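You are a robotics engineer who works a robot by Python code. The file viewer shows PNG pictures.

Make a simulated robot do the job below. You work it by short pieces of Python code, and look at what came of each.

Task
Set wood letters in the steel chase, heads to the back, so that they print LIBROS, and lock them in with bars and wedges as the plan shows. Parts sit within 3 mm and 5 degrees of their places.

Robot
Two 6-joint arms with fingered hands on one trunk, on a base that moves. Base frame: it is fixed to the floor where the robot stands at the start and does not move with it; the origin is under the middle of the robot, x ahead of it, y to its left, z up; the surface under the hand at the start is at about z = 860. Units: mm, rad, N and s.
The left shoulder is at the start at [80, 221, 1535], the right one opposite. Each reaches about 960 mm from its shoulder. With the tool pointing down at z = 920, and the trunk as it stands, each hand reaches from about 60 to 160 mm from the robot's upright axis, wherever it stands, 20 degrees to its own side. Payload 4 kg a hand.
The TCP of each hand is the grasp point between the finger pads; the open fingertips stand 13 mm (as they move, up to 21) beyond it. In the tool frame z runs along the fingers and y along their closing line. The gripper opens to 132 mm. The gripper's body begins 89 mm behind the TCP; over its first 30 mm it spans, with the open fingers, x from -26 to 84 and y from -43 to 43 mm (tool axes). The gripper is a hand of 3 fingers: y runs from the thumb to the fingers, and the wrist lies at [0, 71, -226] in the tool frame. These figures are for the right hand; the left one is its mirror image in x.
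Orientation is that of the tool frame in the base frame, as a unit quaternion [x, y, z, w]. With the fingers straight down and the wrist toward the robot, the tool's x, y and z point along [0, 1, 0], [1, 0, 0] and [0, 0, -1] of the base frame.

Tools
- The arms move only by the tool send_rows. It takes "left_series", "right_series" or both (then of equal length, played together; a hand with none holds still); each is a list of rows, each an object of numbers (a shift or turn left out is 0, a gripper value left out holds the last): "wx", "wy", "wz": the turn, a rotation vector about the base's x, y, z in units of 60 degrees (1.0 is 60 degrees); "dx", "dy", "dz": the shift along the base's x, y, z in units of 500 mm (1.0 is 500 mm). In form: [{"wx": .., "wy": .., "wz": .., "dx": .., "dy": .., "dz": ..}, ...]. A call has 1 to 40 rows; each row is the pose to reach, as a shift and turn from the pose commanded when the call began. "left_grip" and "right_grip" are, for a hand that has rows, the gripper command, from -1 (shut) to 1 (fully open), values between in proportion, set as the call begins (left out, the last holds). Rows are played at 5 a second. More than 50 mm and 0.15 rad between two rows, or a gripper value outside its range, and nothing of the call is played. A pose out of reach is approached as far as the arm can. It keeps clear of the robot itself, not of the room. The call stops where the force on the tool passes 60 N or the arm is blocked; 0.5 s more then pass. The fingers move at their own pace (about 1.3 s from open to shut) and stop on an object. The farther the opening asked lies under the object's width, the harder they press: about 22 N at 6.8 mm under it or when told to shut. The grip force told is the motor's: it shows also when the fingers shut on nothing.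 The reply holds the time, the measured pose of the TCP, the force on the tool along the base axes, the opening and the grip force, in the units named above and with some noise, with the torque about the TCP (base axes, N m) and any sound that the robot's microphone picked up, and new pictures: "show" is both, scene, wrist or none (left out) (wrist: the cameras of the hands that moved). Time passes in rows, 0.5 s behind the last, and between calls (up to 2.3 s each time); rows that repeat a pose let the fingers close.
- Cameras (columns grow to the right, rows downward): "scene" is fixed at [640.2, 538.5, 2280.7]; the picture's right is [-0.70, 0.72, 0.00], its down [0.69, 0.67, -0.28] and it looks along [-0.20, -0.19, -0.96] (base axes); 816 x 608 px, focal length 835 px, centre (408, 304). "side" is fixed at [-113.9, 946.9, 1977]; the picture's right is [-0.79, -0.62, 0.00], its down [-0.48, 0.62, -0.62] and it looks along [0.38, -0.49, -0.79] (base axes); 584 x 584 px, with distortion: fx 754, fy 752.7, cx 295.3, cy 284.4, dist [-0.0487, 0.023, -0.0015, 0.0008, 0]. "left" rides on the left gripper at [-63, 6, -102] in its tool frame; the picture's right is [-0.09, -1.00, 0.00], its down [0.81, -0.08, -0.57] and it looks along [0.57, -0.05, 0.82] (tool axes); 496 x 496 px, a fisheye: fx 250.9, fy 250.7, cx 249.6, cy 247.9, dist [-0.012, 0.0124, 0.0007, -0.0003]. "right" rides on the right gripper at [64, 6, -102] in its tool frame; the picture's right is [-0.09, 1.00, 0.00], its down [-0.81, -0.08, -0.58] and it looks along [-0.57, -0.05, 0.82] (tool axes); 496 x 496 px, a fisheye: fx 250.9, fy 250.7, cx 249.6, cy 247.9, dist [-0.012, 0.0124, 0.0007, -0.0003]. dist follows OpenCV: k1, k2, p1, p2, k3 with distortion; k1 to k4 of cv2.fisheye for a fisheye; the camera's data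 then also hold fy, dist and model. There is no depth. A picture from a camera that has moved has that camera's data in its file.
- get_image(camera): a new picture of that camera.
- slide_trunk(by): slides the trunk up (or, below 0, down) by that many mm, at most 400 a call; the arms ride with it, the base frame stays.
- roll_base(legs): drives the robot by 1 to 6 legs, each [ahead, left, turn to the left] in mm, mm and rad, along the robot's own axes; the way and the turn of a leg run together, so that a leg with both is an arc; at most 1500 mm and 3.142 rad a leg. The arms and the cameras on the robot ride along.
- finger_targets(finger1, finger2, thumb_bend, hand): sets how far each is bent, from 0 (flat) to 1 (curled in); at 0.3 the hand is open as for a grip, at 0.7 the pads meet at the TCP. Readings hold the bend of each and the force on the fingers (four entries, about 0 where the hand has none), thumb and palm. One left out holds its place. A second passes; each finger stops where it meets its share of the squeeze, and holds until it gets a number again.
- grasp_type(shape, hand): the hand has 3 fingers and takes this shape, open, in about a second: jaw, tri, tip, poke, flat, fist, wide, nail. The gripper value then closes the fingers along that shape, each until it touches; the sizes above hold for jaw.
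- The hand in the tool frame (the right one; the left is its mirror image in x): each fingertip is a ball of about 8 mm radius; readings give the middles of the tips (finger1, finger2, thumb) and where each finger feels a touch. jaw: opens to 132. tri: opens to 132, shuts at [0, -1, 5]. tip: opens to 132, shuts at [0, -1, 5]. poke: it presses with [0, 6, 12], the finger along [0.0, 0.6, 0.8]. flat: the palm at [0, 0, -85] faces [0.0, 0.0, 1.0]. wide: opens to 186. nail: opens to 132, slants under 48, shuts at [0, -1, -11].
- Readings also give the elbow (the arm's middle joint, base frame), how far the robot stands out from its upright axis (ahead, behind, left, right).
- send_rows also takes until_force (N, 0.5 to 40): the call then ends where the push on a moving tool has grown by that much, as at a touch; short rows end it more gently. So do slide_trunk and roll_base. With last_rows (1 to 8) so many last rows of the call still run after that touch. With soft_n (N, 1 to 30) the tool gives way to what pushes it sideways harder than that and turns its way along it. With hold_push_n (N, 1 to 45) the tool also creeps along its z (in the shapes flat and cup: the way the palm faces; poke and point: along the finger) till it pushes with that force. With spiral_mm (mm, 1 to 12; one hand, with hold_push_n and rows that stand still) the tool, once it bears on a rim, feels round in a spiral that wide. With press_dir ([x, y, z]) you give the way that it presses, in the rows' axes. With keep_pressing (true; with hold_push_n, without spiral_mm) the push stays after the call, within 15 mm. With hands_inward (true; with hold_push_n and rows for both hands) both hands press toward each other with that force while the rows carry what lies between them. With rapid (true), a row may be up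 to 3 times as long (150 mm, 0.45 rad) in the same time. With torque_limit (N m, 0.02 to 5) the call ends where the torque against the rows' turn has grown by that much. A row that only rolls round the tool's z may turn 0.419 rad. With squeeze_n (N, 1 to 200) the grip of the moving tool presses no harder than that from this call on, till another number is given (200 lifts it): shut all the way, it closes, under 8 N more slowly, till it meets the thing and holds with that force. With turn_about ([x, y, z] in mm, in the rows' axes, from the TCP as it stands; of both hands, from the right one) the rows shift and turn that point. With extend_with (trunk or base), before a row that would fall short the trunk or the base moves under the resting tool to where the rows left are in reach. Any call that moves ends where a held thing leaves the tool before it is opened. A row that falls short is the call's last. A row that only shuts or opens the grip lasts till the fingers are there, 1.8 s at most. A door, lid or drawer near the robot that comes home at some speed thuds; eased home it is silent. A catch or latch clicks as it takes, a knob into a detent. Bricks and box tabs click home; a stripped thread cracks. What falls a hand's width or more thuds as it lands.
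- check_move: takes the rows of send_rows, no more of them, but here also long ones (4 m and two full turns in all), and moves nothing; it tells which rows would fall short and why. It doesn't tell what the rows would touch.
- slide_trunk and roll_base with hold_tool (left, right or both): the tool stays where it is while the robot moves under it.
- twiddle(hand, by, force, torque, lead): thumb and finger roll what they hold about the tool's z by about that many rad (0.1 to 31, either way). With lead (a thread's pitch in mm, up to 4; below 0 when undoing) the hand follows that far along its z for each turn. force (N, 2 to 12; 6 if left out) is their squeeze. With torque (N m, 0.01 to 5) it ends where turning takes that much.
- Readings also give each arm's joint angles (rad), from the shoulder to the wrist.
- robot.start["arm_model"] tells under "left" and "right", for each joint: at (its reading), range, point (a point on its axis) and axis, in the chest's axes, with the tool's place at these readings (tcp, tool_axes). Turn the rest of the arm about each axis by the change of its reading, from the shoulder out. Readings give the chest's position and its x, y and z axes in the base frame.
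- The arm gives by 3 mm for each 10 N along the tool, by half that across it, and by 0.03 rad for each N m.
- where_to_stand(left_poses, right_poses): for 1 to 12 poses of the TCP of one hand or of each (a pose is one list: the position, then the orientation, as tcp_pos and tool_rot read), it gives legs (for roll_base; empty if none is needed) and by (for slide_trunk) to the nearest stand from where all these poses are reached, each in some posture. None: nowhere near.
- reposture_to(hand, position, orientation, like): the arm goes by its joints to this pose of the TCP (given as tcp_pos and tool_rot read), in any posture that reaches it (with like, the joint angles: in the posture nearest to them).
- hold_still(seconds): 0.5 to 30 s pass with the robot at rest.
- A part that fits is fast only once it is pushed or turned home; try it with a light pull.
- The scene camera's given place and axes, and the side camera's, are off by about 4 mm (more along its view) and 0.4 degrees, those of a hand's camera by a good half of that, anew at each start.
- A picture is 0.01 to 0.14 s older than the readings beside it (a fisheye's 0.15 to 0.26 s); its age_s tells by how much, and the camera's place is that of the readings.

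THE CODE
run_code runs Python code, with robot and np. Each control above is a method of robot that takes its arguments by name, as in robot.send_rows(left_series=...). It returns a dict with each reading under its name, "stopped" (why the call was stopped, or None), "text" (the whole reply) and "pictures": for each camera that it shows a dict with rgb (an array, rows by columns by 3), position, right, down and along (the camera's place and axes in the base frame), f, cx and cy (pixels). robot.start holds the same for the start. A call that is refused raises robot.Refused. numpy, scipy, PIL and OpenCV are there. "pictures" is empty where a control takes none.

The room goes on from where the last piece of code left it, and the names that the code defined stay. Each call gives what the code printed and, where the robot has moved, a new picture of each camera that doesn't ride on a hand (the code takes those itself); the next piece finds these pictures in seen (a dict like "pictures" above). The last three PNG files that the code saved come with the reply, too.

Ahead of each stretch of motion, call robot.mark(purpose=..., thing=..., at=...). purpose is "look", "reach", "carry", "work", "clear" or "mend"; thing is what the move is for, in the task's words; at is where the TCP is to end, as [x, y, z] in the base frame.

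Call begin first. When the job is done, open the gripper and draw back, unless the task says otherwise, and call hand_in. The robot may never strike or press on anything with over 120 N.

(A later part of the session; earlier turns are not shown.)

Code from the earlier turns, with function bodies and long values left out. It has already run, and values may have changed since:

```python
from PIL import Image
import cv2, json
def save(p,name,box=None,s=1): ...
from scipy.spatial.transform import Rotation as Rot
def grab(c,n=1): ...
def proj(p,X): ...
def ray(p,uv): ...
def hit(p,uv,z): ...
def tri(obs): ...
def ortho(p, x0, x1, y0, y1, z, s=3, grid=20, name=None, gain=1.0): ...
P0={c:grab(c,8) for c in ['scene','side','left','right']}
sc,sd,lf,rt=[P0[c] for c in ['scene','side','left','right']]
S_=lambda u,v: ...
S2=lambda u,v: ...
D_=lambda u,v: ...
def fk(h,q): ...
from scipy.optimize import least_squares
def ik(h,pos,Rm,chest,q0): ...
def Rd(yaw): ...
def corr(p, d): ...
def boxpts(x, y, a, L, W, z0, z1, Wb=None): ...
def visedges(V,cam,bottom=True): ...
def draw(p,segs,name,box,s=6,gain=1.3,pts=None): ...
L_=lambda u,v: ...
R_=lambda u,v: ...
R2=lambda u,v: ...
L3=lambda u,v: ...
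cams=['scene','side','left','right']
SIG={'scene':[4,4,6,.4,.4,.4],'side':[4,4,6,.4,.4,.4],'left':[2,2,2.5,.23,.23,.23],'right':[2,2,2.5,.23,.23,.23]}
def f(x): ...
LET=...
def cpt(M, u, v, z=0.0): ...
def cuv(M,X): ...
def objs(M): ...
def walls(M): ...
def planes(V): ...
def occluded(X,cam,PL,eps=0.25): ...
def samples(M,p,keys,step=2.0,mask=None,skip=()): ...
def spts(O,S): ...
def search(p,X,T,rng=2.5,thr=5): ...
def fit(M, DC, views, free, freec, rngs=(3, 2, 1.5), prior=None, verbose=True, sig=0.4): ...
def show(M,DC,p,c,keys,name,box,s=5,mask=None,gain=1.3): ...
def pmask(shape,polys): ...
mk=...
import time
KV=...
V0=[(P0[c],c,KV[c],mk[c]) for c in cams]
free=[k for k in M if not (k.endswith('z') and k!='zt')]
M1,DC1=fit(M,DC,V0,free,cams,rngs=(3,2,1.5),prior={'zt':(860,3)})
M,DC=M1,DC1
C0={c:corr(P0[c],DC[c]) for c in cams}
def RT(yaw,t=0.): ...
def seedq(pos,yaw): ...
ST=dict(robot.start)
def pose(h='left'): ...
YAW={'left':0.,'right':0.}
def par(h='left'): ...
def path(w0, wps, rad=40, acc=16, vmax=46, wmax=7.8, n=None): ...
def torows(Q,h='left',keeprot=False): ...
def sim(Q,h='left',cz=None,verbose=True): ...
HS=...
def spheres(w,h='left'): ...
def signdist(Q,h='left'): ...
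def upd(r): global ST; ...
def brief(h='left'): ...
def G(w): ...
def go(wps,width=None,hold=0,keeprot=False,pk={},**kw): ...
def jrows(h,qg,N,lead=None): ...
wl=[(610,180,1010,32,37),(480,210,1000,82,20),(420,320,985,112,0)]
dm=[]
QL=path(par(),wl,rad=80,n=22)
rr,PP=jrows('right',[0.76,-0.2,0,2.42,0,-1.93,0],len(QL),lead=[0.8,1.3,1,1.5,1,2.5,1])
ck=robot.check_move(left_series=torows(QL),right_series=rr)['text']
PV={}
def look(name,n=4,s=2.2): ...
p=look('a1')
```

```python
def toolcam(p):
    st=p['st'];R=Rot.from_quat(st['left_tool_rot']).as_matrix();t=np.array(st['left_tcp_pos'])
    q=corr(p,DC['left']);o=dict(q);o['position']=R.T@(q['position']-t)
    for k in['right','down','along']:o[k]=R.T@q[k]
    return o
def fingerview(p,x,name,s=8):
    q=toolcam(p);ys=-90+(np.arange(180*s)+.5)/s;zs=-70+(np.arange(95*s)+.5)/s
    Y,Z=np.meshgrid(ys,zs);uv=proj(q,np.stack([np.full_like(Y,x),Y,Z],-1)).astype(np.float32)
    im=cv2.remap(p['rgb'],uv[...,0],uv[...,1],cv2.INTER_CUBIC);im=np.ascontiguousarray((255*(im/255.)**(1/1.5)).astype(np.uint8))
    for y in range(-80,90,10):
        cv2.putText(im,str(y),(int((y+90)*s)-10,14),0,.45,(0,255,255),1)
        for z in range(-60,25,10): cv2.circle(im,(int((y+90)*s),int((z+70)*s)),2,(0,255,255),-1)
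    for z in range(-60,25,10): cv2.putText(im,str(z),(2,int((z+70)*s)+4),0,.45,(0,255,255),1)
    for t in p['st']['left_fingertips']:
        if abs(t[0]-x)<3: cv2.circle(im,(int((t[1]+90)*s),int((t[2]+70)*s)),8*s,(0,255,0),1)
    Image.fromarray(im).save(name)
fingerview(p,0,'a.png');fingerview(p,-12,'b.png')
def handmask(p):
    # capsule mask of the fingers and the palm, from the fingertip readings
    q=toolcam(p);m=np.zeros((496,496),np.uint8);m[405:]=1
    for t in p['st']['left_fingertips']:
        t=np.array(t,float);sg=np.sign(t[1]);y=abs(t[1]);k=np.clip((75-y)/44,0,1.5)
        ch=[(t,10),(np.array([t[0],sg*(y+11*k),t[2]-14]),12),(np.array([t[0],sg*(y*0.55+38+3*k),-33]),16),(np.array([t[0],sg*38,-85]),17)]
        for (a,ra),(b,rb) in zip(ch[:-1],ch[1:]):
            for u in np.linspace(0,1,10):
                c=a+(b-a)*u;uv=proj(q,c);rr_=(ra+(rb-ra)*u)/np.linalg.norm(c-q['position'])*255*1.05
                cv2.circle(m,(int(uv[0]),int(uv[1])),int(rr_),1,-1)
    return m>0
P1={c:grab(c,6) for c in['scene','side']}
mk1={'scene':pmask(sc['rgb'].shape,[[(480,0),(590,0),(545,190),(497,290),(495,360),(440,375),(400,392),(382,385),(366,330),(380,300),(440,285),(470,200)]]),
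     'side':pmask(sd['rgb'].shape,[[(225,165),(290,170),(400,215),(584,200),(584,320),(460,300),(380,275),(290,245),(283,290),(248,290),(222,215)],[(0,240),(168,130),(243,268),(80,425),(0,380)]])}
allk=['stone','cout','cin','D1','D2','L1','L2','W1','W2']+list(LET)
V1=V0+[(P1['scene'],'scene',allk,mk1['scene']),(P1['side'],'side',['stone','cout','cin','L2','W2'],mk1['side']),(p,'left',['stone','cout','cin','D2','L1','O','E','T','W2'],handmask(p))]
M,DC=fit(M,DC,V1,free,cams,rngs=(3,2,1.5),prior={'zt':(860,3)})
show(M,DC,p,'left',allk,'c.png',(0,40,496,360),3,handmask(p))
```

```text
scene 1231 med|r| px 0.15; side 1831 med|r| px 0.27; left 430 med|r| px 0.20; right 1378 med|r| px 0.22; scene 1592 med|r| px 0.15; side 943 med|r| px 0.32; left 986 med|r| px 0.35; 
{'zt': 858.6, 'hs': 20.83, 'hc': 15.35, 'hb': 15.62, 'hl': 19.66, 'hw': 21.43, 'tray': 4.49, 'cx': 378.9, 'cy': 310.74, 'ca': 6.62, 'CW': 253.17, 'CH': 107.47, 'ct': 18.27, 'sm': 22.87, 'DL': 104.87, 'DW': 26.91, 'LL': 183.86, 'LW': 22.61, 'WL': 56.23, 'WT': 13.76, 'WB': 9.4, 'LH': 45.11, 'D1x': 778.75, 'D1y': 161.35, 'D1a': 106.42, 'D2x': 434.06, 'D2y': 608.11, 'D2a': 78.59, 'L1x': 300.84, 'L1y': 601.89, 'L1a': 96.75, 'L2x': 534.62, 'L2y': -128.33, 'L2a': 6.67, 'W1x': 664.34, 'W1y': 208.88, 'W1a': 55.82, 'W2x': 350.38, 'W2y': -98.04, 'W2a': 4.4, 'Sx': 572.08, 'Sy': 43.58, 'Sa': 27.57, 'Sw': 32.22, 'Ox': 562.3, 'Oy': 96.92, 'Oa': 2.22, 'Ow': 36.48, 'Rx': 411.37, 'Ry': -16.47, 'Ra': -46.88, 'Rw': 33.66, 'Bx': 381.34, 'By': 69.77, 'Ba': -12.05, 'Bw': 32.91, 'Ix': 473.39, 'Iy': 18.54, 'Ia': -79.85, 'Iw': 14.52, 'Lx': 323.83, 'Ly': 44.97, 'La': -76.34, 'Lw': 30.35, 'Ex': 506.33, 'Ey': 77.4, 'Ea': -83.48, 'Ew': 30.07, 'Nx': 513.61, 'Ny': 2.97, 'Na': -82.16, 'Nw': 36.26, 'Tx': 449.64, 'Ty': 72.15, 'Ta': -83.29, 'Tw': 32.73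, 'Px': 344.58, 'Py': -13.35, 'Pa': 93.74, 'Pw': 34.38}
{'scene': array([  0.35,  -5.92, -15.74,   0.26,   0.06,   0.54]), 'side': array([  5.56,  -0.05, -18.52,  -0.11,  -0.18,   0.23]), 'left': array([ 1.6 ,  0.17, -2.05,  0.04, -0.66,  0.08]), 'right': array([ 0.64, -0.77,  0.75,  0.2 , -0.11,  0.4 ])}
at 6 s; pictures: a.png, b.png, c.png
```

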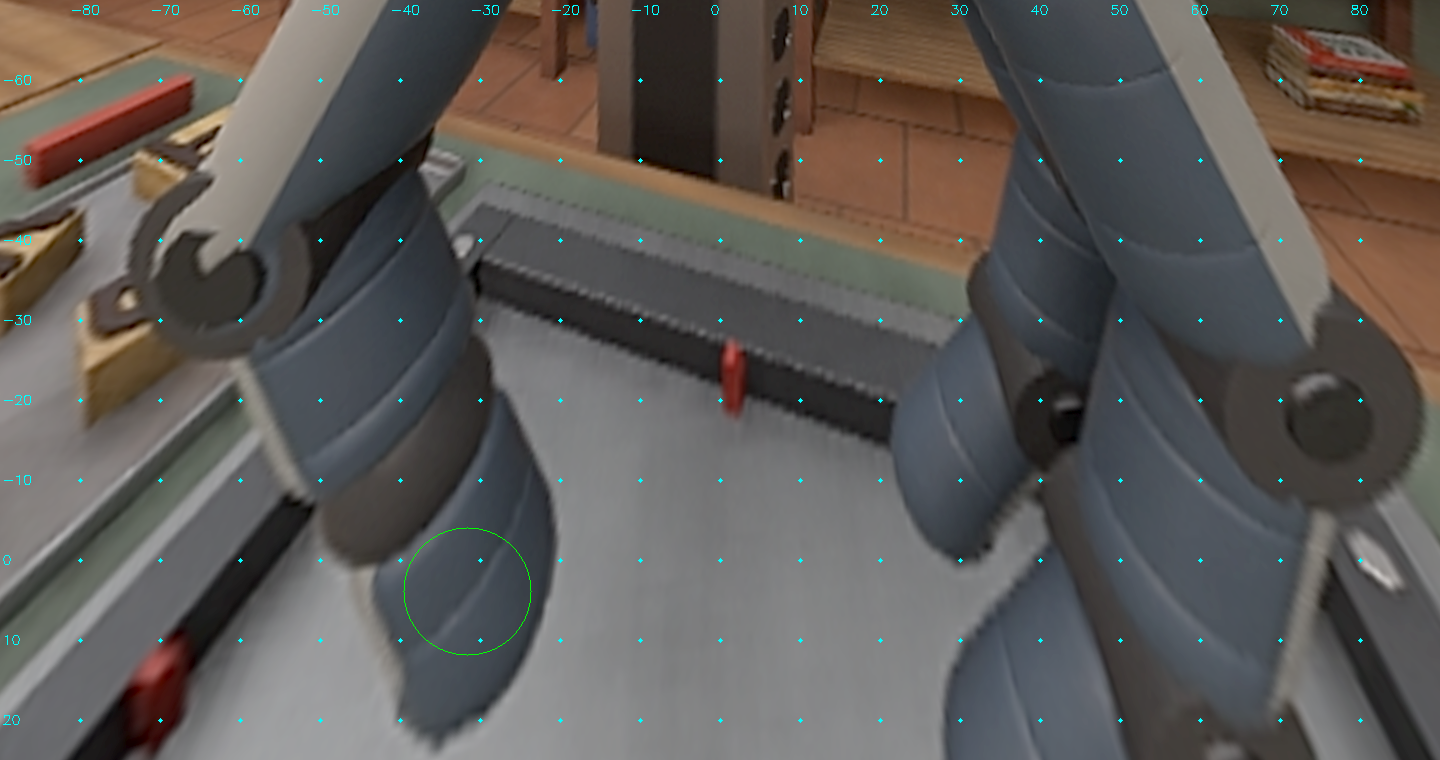

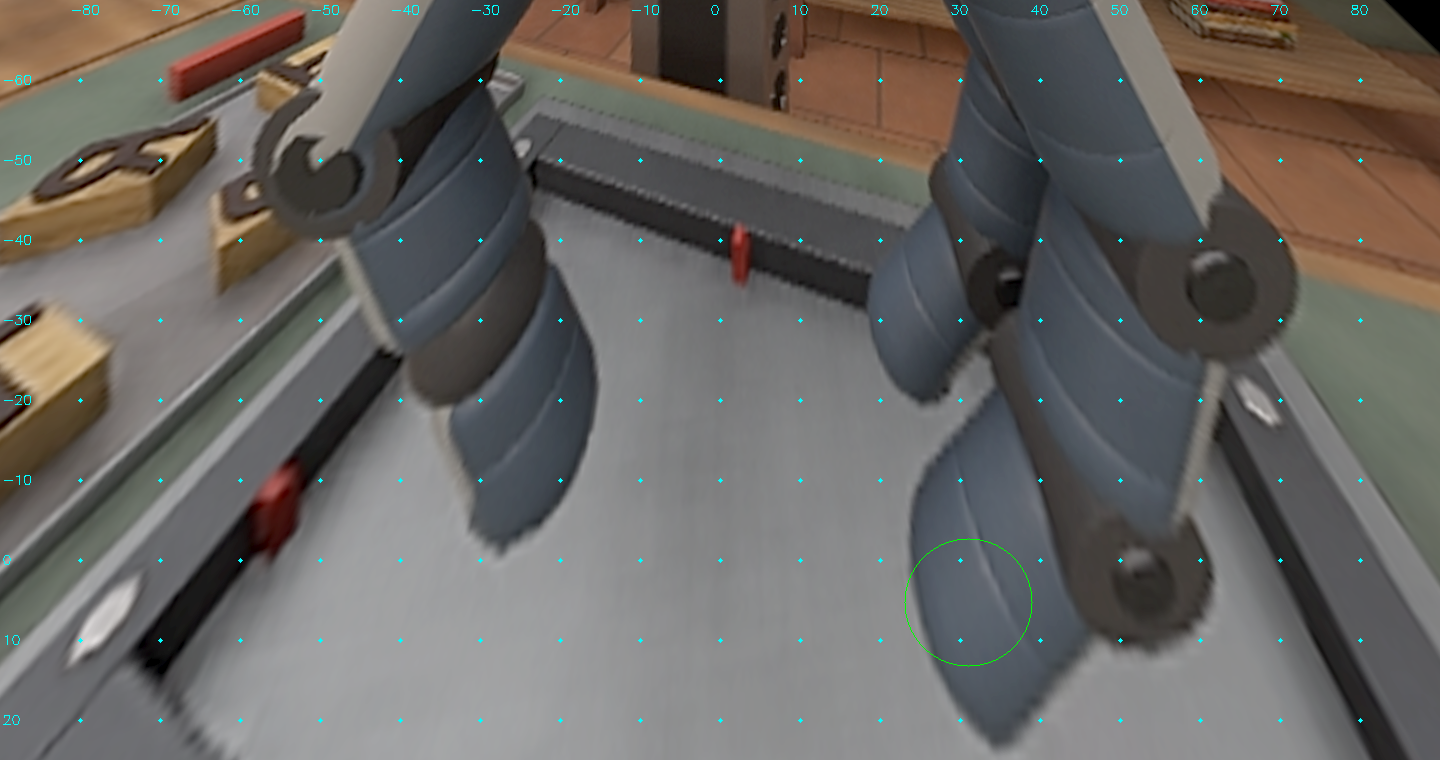

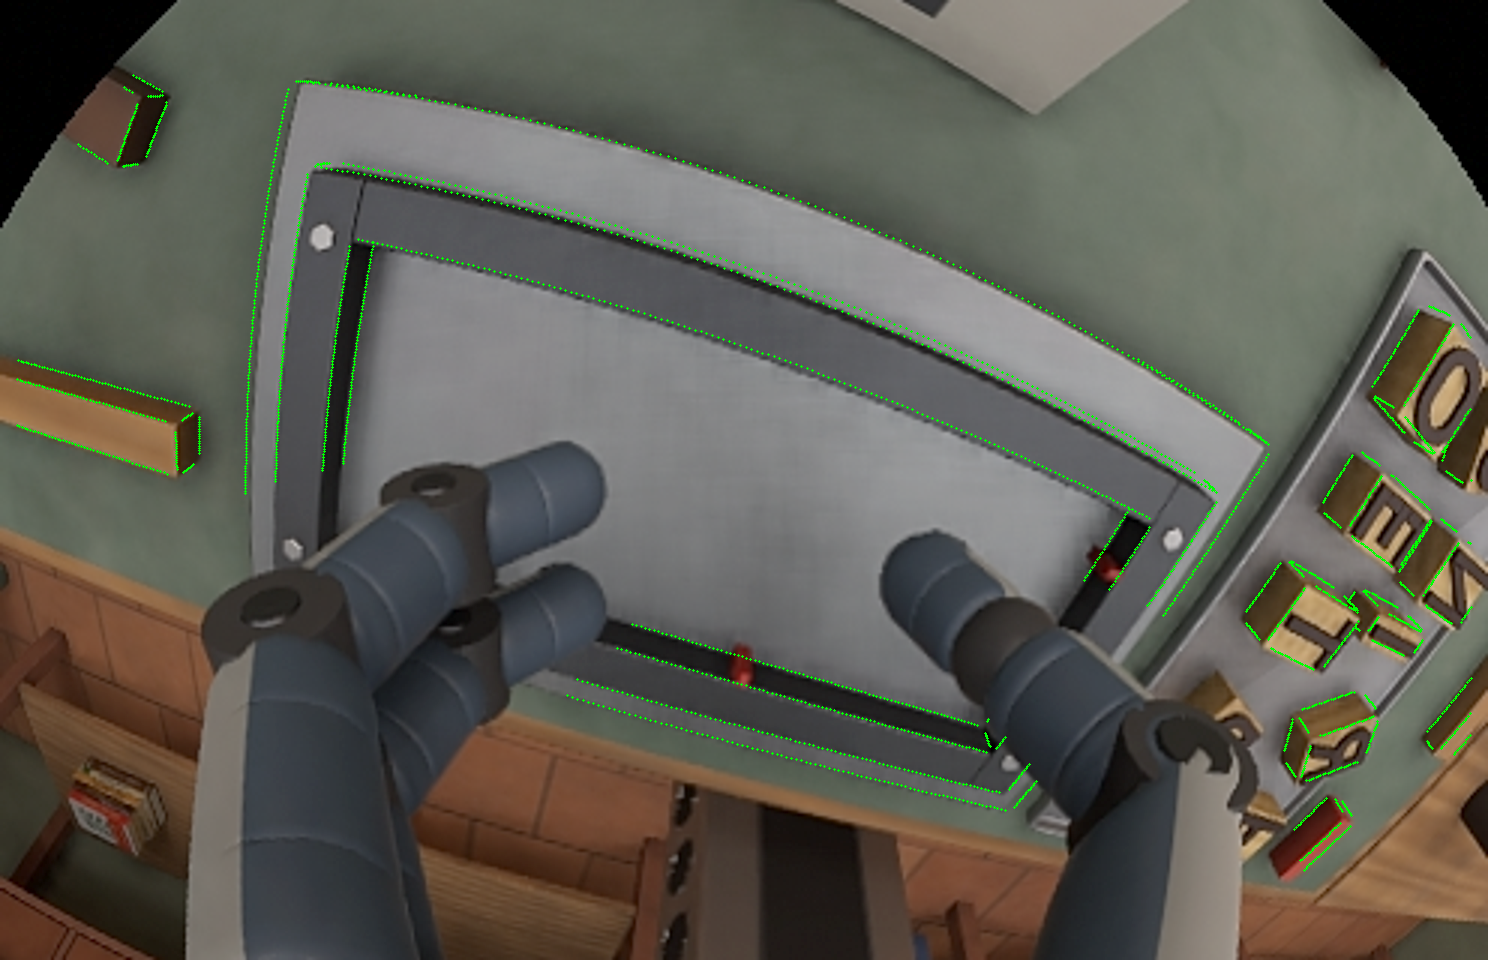

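```python
M,DC=M1,DC1
r=robot.get_image(camera='left');print(r['text'],r['taken'])
p2=grab('left',4);print(p2['position'],p['position'],p2['along'].round(4).tolist(),p['along'].round(4).tolist(),np.abs(p2['rgb'].astype(float)-p['rgb']).mean())
p2['st']=dict(ST)
SIG['tmp']=[20,20,20,3,3,3]
for pp in (p,p2):
    D=dict(DC);D['tmp']=DC['left'].copy()
    _,D=fit(M,D,[(pp,'tmp',['stone','cout','cin','L1','D2','O','E','T'],handmask(pp))],[],['tmp'],rngs=(6,4,3,2,1.5))
show(M,D,p2,'tmp',allk,'c.png',(0,40,496,360),3,handmask(p))
```

```text
taken 
[ 474.1  348.6 1088.6] [ 474.1  348.6 1088.6] [-0.5136, -0.2618, -0.8171] [-0.5136, -0.2618, -0.8171] 1.136335306104752
tmp 1135 med|r| px 0.31; 
{}
{'tmp': array([ 5.81, -2.8 , -4.01, -0.37, -0.49, -0.25])}
tmp 1130 med|r| px 0.32; 
{}
{'tmp': array([ 5.87, -2.8 , -4.03, -0.37, -0.5 , -0.25])}
at 6 s; pictures: c.png
```

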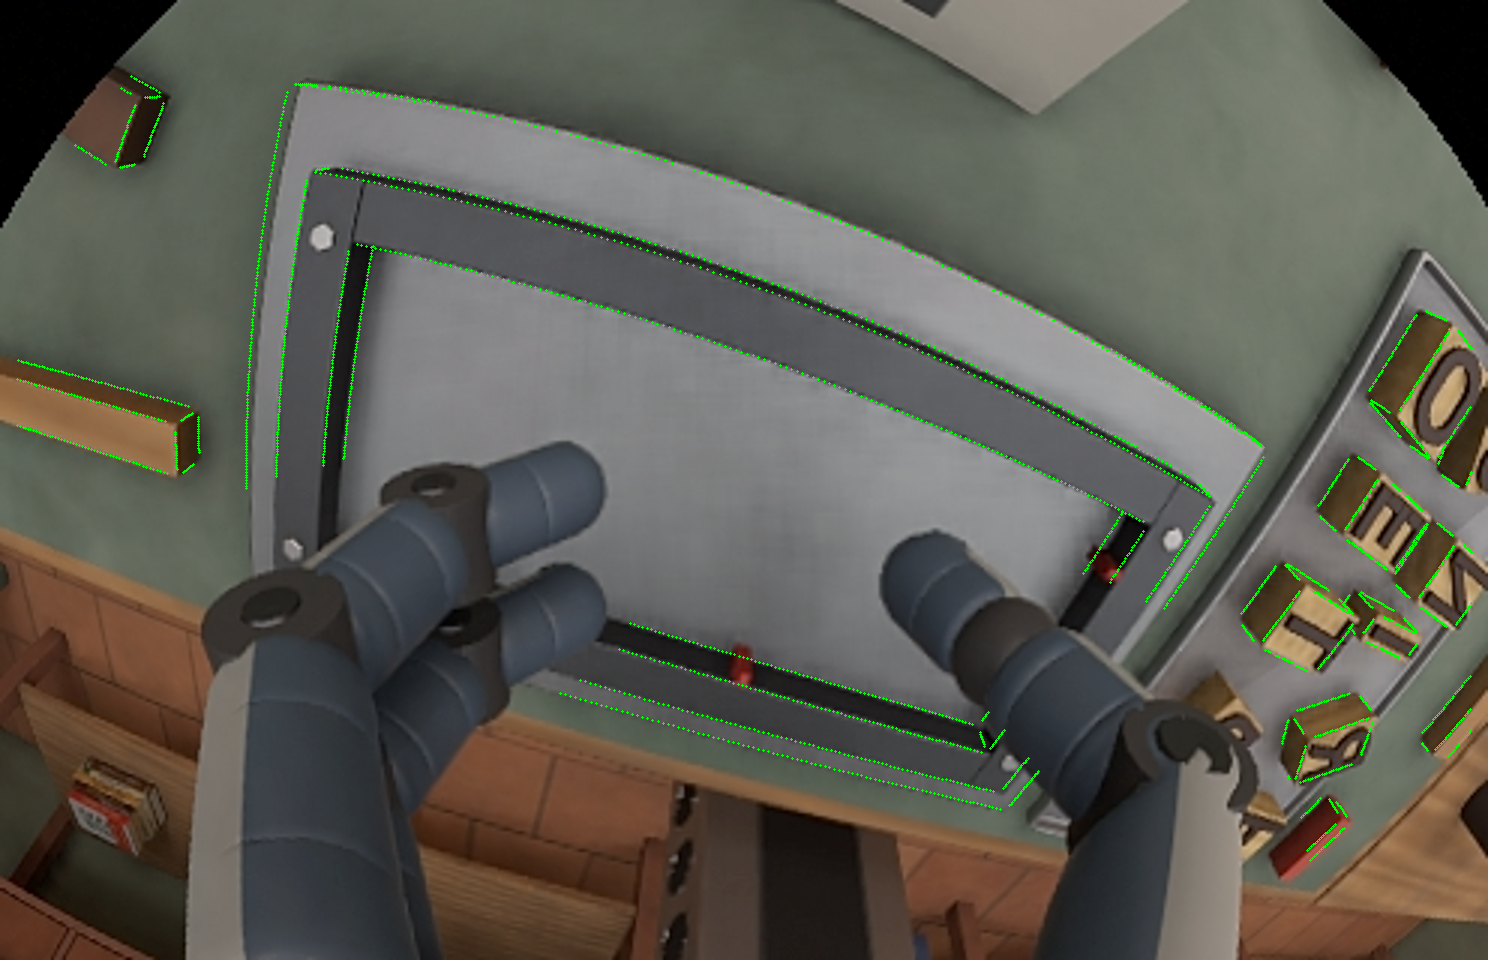

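```python
wp=[(432,560,965,160,0),(435,605,925,168.7,0)]
Q=path(par(),wp,rad=50);sim(Q);print(signdist(Q))
robot.mark(purpose='reach',thing='dark bar (left)',at=[435,605,877])
r=go(wp,pk=dict(rad=50));p=look('a2')
```

```text
left 10 rows; ik err max 0.0, q6 -1.83..-1.30, elbow min 1.25, |q7| max 1.91, max dq 0.13
37.57951090174935
t 8.7 stop: None | pose [436.1  605.1  926.6  168.72  -0.23] F [-0.6, 0.4, 0.4] T [0.0, 0.02, -0.02] w 46.0 gf 0.0 tips [[-12.2, 31.0, 5.3], [12.3, 31.2, 5.3], [-0.2, -31.6, 3.9]] ff [0.0, 0.0, 0.0, 0.0, 0.1, 0.0] chest z 1535.6
   ["left joints allow a turn about the tool's z of: [1.92, -0.873]"]
at 9 s; pictures: scene, side, l.png
```

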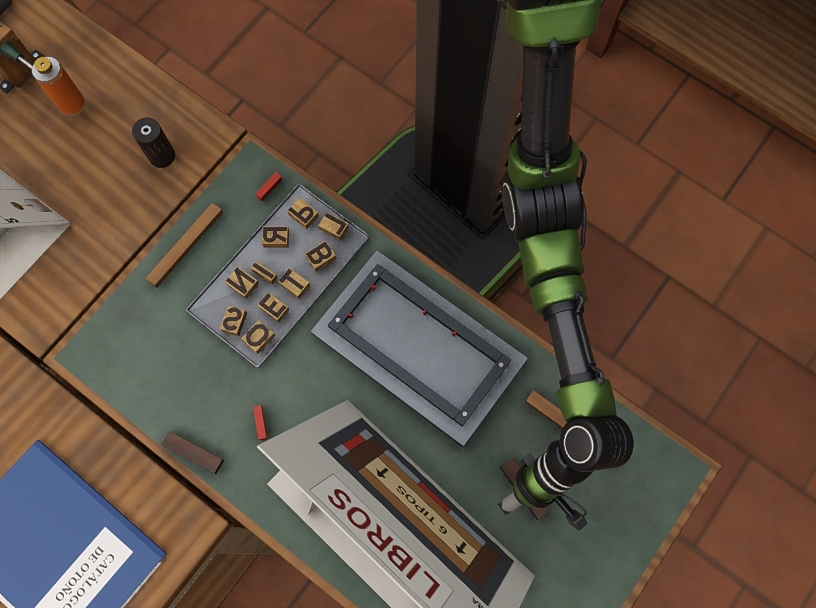

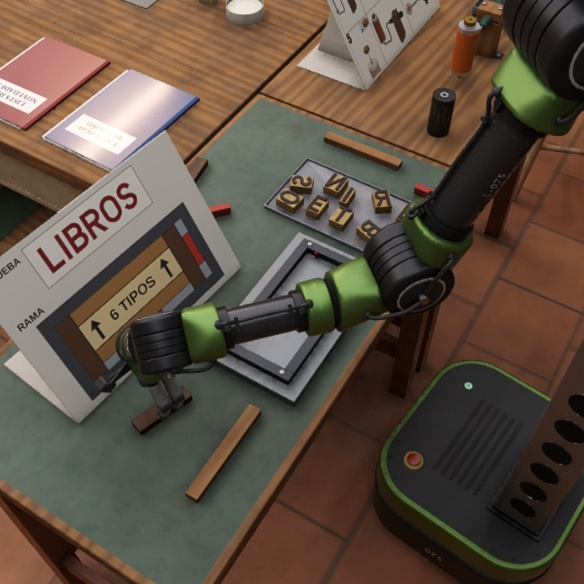

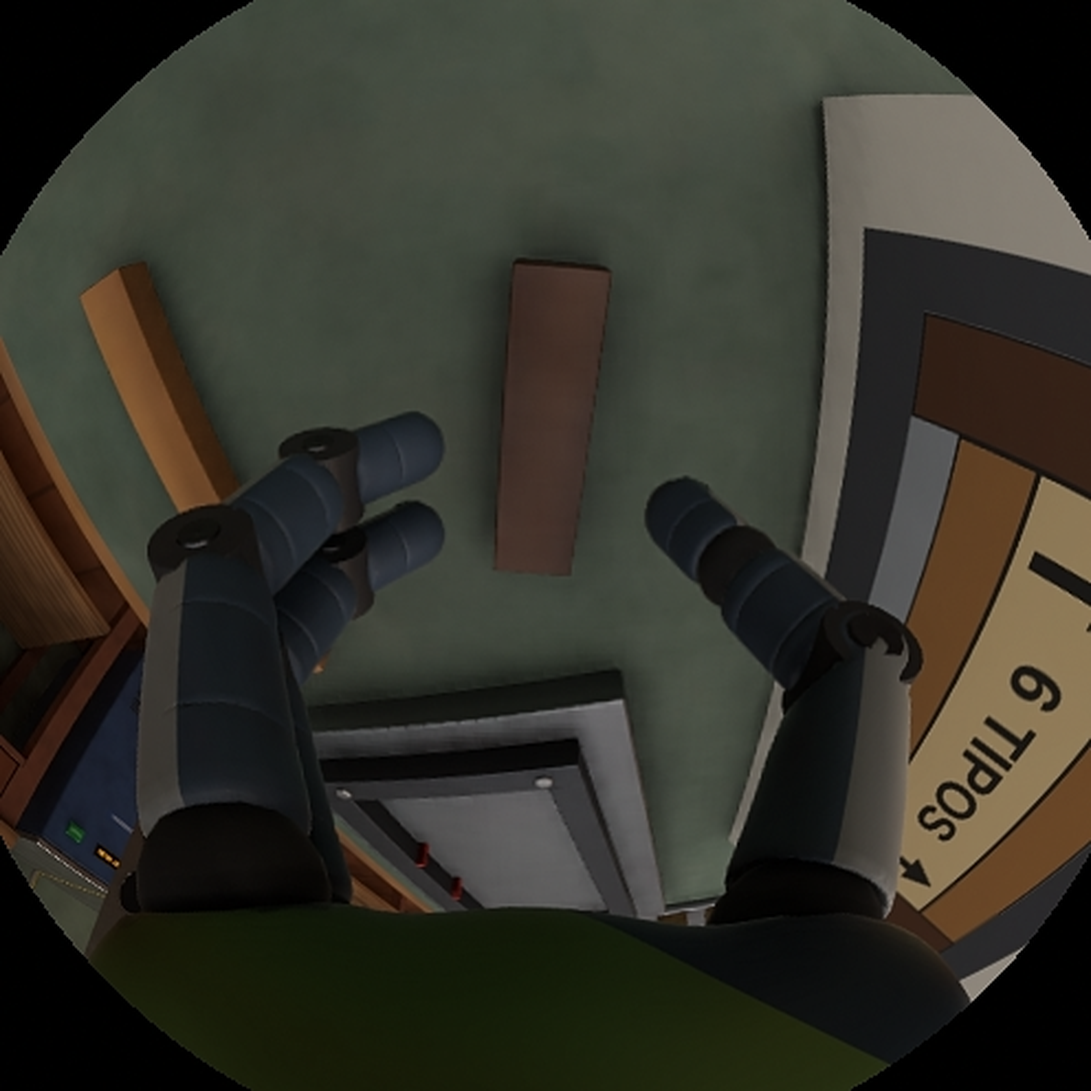

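```python
_objs0=objs
def objs(M):
    O=_objs0(M);c=cpt(M,M['CW']/2+M['su'],M['CH']/2+M['sv'])
    O['stone']=boxpts(c[0],c[1],M['ca'],M['CH']+2*M['ct']+2*M['sm'],M['CW']+2*M['ct']+2*M['smu'],M['zt'],M['zt']+M['hs'])
    for k in ('D1','D2','L1','L2','W1','W2')+tuple(LET):
        if k+'h' in M: O[k]=O[k]+[0,0,M[k+'h']]
    return O
M=dict(M1);M.update(su=0.,sv=0.,smu=22.);DC=dict(DC1)
def cc(p,DC,c):
    return corr(p,sum(DC[k] for k in c.split('+')))
def fit(M,DC,views,free,freec,rngs=(3,2,1.5),prior=None,verbose=True,sig=0.4,pw=6):
    M=dict(M);DC={k:np.array(v) for k,v in DC.items()};prior=prior or {}
    for vw in views:
        for k in vw[1].split('+'):
            DC.setdefault(k,np.zeros(6));SIG.setdefault(k,[.4,.4,.4,.08,.08,.08])
    for rng in rngs:
        data=[]
        for vw in views:
            p,c,keys,mask=vw[:4];ov=vw[4] if len(vw)>4 else {}
            q=cc(p,DC,c);Mv={**M,**ov};S=samples(Mv,q,keys,mask=mask)
            if not S: continue
            X,T=spts(objs(Mv),S);m,n,ok=search(q,X,T,rng if p.get('model')=='fisheye' else min(rng,2));S=[s for s,o in zip(S,ok) if o]
            if not S: continue
            kl=sorted(set(s[0] for s in S));ia=np.array([kl.index(s[0])*8+s[1] for s in S]);ib=np.array([kl.index(s[0])*8+s[2] for s in S]);t=np.array([s[3] for s in S])[:,None]
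            data.append((p,c,kl,ia,ib,t,m[ok],n[ok],ov))
        def unpack(x):
            M2=dict(M);M2.update(zip(free,x[:len(free)]));D2=dict(DC)
            for i,c in enumerate(freec): D2[c]=x[len(free)+6*i:len(free)+6*i+6]
            return M2,D2
        def f(x):
            M2,D2=unpack(x);O0=objs(M2);r=[]
            for p,c,kl,ia,ib,t,m,n,ov in data:
                O=objs({**M2,**ov}) if ov else O0
                V=np.concatenate([O[k] for k in kl]);X=V[ia]+(V[ib]-V[ia])*t
                e=((proj(cc(p,D2,c),X)-m)*n).sum(1)/sig
                r.append(np.sign(e)*np.sqrt(2*np.log1p(e*e/2)))
            r+=[pw*D2[c]/SIG[c] for c in freec]
            r.append(np.array([pw*(M2[k]-v[0])/v[1] for k,v in prior.items()]+[0.]))
            r.append((x-x0)*0.05)
            return np.concatenate(r)
        x0=np.r_[[M[k] for k in free],np.concatenate([DC[c] for c in freec]) if freec else []]
        s=least_squares(f,x0,max_nfev=15,x_scale='jac');M,DC=unpack(s.x)
    if verbose:
        i=0
        for d in data: n=len(d[3]);print(d[1],n,'%.2f'%(np.median(np.abs(s.fun[i:i+n]))*sig),end='; ');i+=n
        print();print({k:round(float(M[k]),2) for k in free});print({c:DC[c] for c in freec})
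    return M,DC
def show(M,DC,p,c,keys,name,box=(0,0,496,410),s=3,mask=None,gain=1.4):
    q=cc(p,DC,c);S=samples(M,q,keys,step=1.5,mask=mask);X,T=spts(objs(M),S)
    im=draw(q,[],None,box,s,gain)
    for uv in proj(q,X):
        w=(uv+0.5-np.array(box[:2]))*s-0.5;cv2.circle(im,(int(round(w[0])),int(round(w[1]))),1,(0,255,0),-1)
    Image.fromarray(im).save(name)
P2={c:grab(c,6) for c in['scene','side']}
mk2=pmask(sc['rgb'].shape,[[(500,0),(600,0),(590,300),(640,440),(590,540),(495,520),(525,430),(545,380),(500,220)]])
VF=[(P0['side'],'side',KV['side'],mk['side']),(P2['scene'],'scene',['stone','cout','cin','D1','L2','W1','W2']+list(LET),mk2),(P0['scene'],'scene',['D2','L1'],mk['scene']),(P1['side'],'side',['L2'],mk1['side']),
    (P0['right'],'right',KV['right'],mk['right']),(P0['left'],'left+a0',KV['left'],mk['left'])]
VH=[(PV['a1'],'left+a1',['stone','cout','cin','D2','L1','O','E','T','W2'],handmask(PV['a1'])),(PV['a2'],'left+a2',['stone','cout','cin','D2','L1'],handmask(PV['a2']))]
free=[k for k in M if not (k.endswith('z') and k!='zt')]
t0=time.time()
M,DC=fit(M,DC,VF+VH,free,cams+['a0','a1','a2'],rngs=(7,5,3,2,1.5),prior={'zt':(860,3)});print(time.time()-t0)
show(M,DC,PV['a1'],'left+a1',allk,'a.png',mask=VH[0][3]);show(M,DC,PV['a2'],'left+a2',allk,'b.png',mask=VH[1][3])
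```

```text
side 1834 0.11; scene 1637 0.12; scene 201 0.09; side 132 0.06; right 1344 0.20; left+a0 430 0.14; left+a1 1214 0.19; left+a2 752 0.22; 
{'zt': 860.38, 'hs': 19.08, 'hc': 16.56, 'hb': 15.29, 'hl': 19.33, 'hw': 20.72, 'tray': 4.46, 'cx': 379.82, 'cy': 308.6, 'ca': 6.68, 'CW': 252.58, 'CH': 105.24, 'ct': 17.53, 'sm': 23.98, 'DL': 104.67, 'DW': 26.67, 'LL': 181.62, 'LW': 22.44, 'WL': 55.83, 'WT': 13.65, 'WB': 10.18, 'LH': 44.87, 'D1x': 776.55, 'D1y': 161.18, 'D1a': 106.65, 'D2x': 434.76, 'D2y': 603.47, 'D2a': 78.56, 'L1x': 302.96, 'L1y': 595.9, 'L1a': 96.85, 'L2x': 535.39, 'L2y': -126.49, 'L2a': 6.84, 'W1x': 663.11, 'W1y': 207.76, 'W1a': 55.85, 'W2x': 352.74, 'W2y': -97.25, 'W2a': 4.14, 'Sx': 571.99, 'Sy': 44.09, 'Sa': 27.73, 'Sw': 31.96, 'Ox': 562.02, 'Oy': 96.88, 'Oa': 2.27, 'Ow': 36.03, 'Rx': 412.36, 'Ry': -16.23, 'Ra': -47.0, 'Rw': 34.7, 'Bx': 382.82, 'By': 69.69, 'Ba': -12.0, 'Bw': 32.51, 'Ix': 474.36, 'Iy': 19.04, 'Ia': -79.99, 'Iw': 14.21, 'Lx': 325.75, 'Ly': 44.94, 'La': -76.16, 'Lw': 30.72, 'Ex': 506.74, 'Ey': 77.66, 'Ea': -83.29, 'Ew': 29.83, 'Nx': 514.03, 'Ny': 3.65, 'Na': -81.89, 'Nw': 36.22, 'Tx': 450.76, 'Ty': 71.99, 'Ta': -83.38, 'Tw': 31.98, 'Px': 346.75, 'Py': -12.9, 'Pa': 94.16, 'Pw': 34.19, 'su': 0.01, 'sv': -0.25, 'smu': 20.55}
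{'scene': array([-0.3 , -1.08, -1.82,  0.46, -0.03,  0.46]), 'side': array([0.31, 0.94, 0.15, 0.03, 0.06, 0.12]), 'left': array([ 1.48,  0.45, -1.79,  0.19, -0.18,  0.01]), 'right': array([ 0.23, -1.41,  0.76,  0.16, -0.05,  0.26]), 'a0': array([ 0.02,  0.06,  0.11,  0.01, -0.02,  0.01]), 'a1': array([ 0.24, -0.02, -0.16,  0.  ,  0.02, -0.  ]), 'a2': array([-0.21, -0.02,  0.01,  0.01, -0.02, -0.  ])}
26.20251750946045
at 9 s; pictures: a.png, b.png
```

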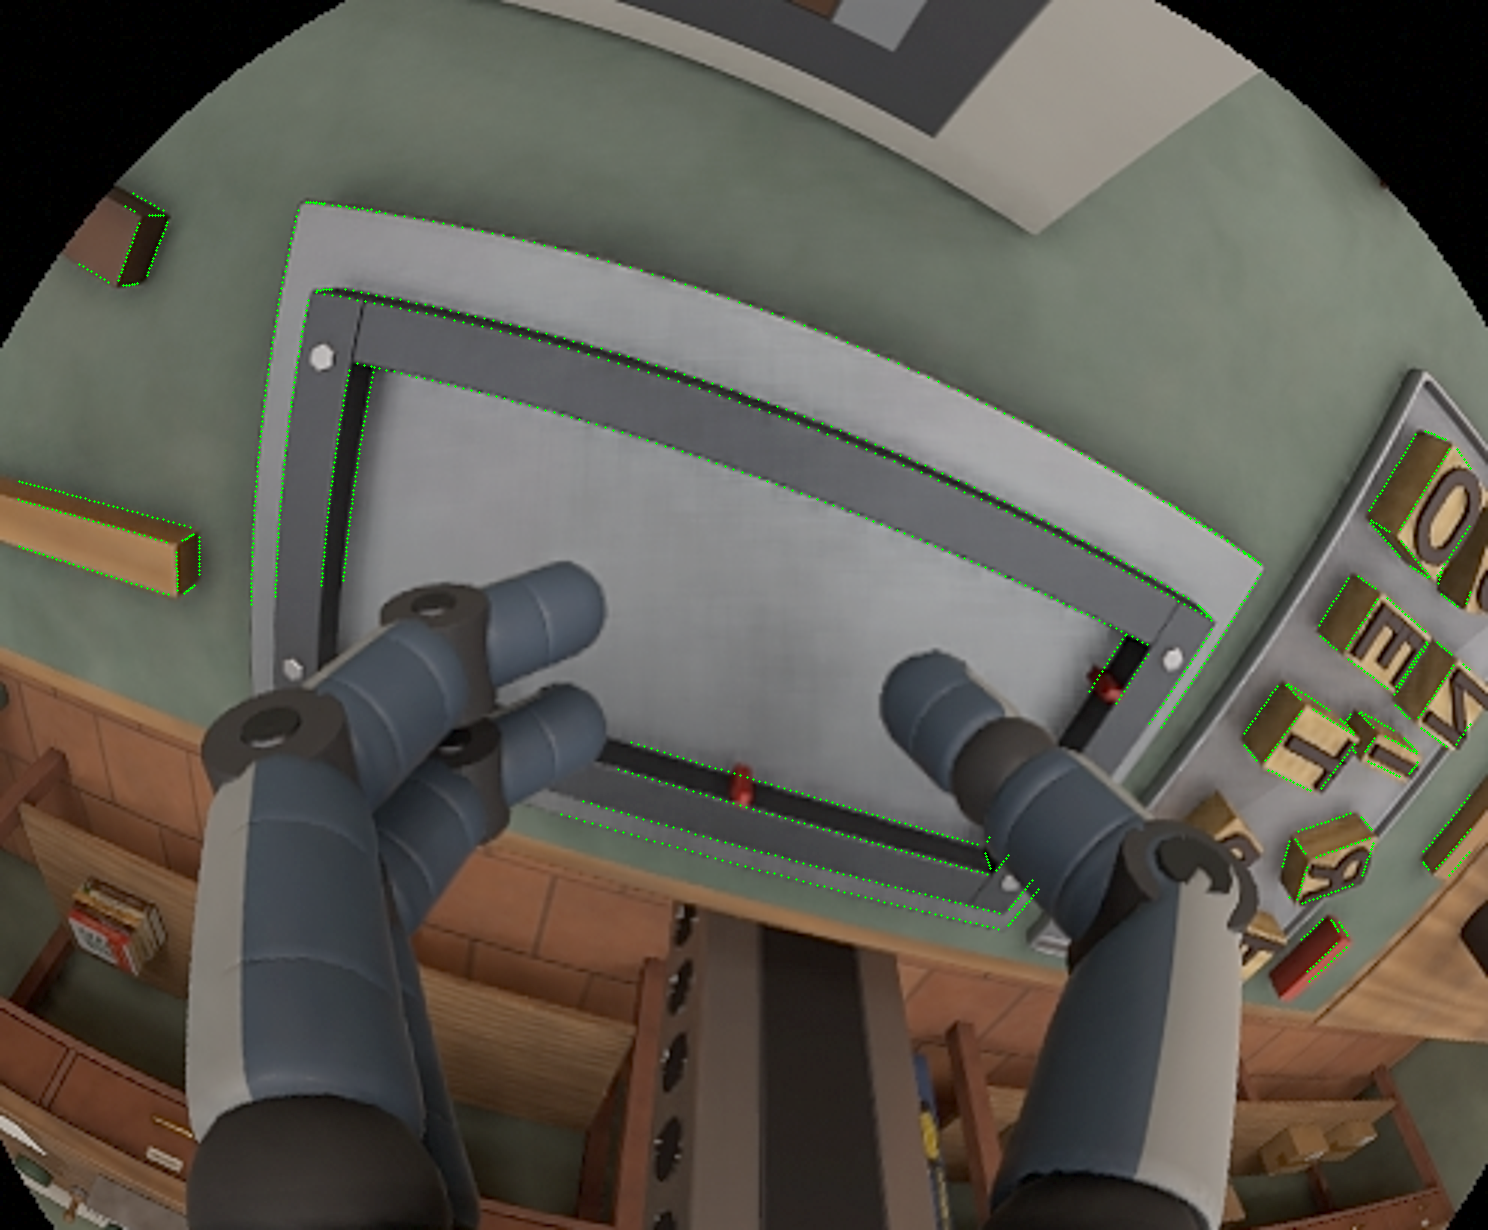

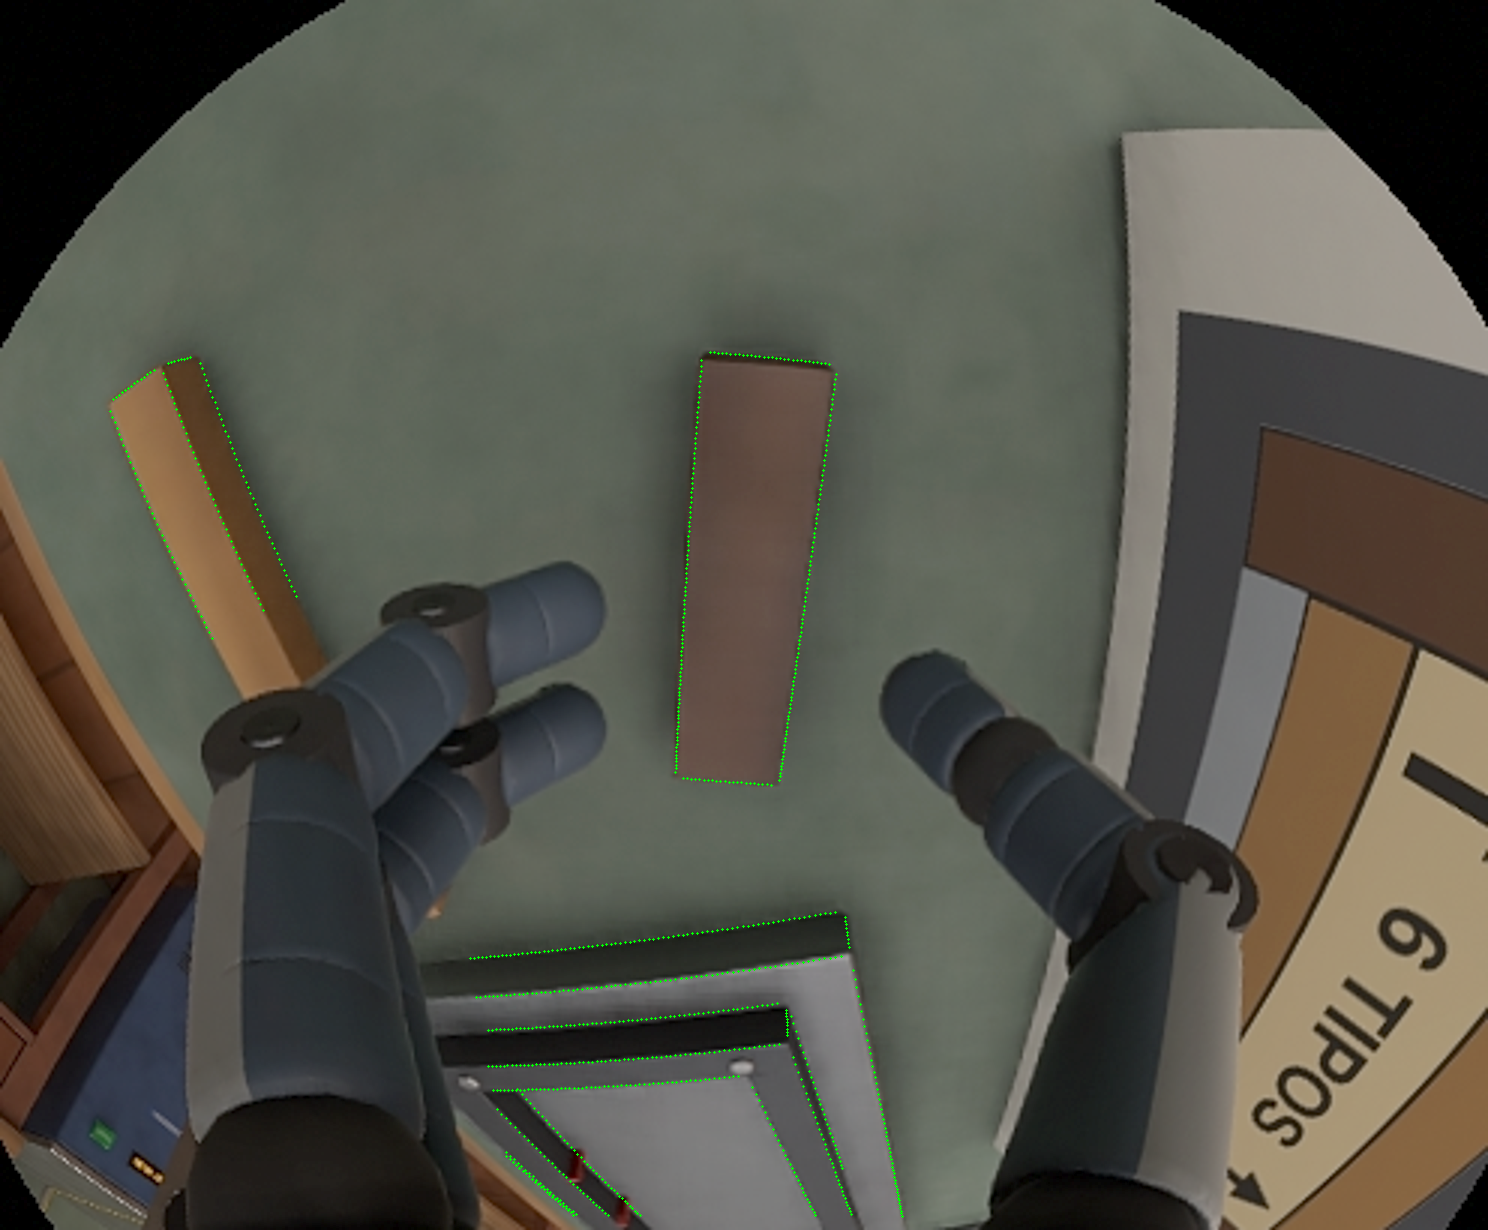

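```python
M.update(DL=102.5,D2y=602.5,D2x=434.55,hs=20.,hc=15.2,ct=18.,CW=251.6)
M,DC=fit(M,DC,VF+VH,free,cams+['a0','a1','a2'],rngs=(1.5,1.2,1.2),prior={'zt':(860,3)})
def crop(p,box,s,gain=1.6):
    return draw(p,[],None,box,s,gain)
ims=[crop(PV['a1'],(225,240,275,290),10),crop(PV['a1'],(345,205,395,255),10),crop(PV['a2'],(170,370,220,420),10)]
ims2=[crop(P0['right'],(50,250,100,300),10),crop(PV['a1'],(412,295,462,345),10),crop(P1['side'],(405,170,455,220),10)]
Image.fromarray(np.vstack([np.hstack(ims),np.hstack(ims2)])).save('a.png')
# plan, rectified on its own plane
def planview(p,name,s=3):
    A=np.array([533.5,284,862.]);B=np.array([527.6,705,862.]);T=np.array([683.7,285.6,1122.8])
    e1=(A-B)/np.linalg.norm(A-B);e2=T-A;e2-=e1*(e2@e1);e2/=np.linalg.norm(e2)
    U,V=np.meshgrid((np.arange(430*s)+.5)/s,(310*s-np.arange(310*s)-.5)/s);X=B+U[...,None]*e1+V[...,None]*e2
    uv=proj(p,X).astype(np.float32);im=cv2.remap(p['rgb'],uv[...,0],uv[...,1],cv2.INTER_CUBIC);Image.fromarray((255*(im/255.)**(1/1.4)).astype(np.uint8)).save(name)
planview(cc(P1['side'],DC,'side'),'b.png')
show(M,DC,PV['a2'],'left+a2',allk,'c.png',(130,100,330,410),4,mask=VH[1][3])
```

```text
side 1821 0.14; scene 1631 0.12; scene 201 0.09; side 132 0.07; right 1307 0.20; left+a0 431 0.16; left+a1 1205 0.19; left+a2 734 0.21; 
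{'zt': 860.34, 'hs': 19.74, 'hc': 16.06, 'hb': 15.36, 'hl': 19.24, 'hw': 21.09, 'tray': 4.86, 'cx': 379.91, 'cy': 308.43, 'ca': 6.66, 'CW': 252.45, 'CH': 105.13, 'ct': 17.57, 'sm': 23.92, 'DL': 103.48, 'DW': 26.64, 'LL': 181.68, 'LW': 22.42, 'WL': 55.71, 'WT': 13.63, 'WB': 9.69, 'LH': 44.9, 'D1x': 776.44, 'D1y': 160.88, 'D1a': 106.66, 'D2x': 434.72, 'D2y': 602.53, 'D2a': 78.57, 'L1x': 303.1, 'L1y': 595.75, 'L1a': 96.83, 'L2x': 535.32, 'L2y': -126.54, 'L2a': 6.86, 'W1x': 663.01, 'W1y': 207.66, 'W1a': 55.85, 'W2x': 352.81, 'W2y': -97.13, 'W2a': 4.05, 'Sx': 571.89, 'Sy': 44.17, 'Sa': 27.76, 'Sw': 31.93, 'Ox': 561.94, 'Oy': 96.93, 'Oa': 2.28, 'Ow': 35.94, 'Rx': 412.34, 'Ry': -16.14, 'Ra': -46.93, 'Rw': 34.71, 'Bx': 383.0, 'By': 69.66, 'Ba': -11.85, 'Bw': 32.52, 'Ix': 474.33, 'Iy': 19.13, 'Ia': -79.97, 'Iw': 14.23, 'Lx': 325.73, 'Ly': 44.98, 'La': -76.29, 'Lw': 30.81, 'Ex': 506.74, 'Ey': 77.49, 'Ea': -83.19, 'Ew': 29.81, 'Nx': 514.04, 'Ny': 3.73, 'Na': -81.93, 'Nw': 36.13, 'Tx': 450.75, 'Ty': 71.94, 'Ta': -83.38, 'Tw': 31.99, 'Px': 346.81, 'Py': -12.8, 'Pa': 94.23, 'Pw': 34.21, 'su': 0.03, 'sv': -0.25, 'smu': 20.31}
{'scene': array([-0.51, -0.95, -0.96,  0.47, -0.03,  0.47]), 'side': array([0.41, 0.24, 0.59, 0.01, 0.06, 0.11]), 'left': array([ 1.6 ,  0.39, -1.84,  0.17, -0.18,  0.03]), 'right': array([ 0.2 , -1.49,  0.63,  0.14, -0.07,  0.23]), 'a0': array([ 0.03,  0.02,  0.14,  0.01, -0.02,  0.  ]), 'a1': array([ 0.24,  0.03, -0.2 , -0.  ,  0.03,  0.  ]), 'a2': array([-0.21, -0.04,  0.  ,  0.01, -0.03, -0.  ])}
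at 9 s; pictures: a.png, b.png, c.png
```

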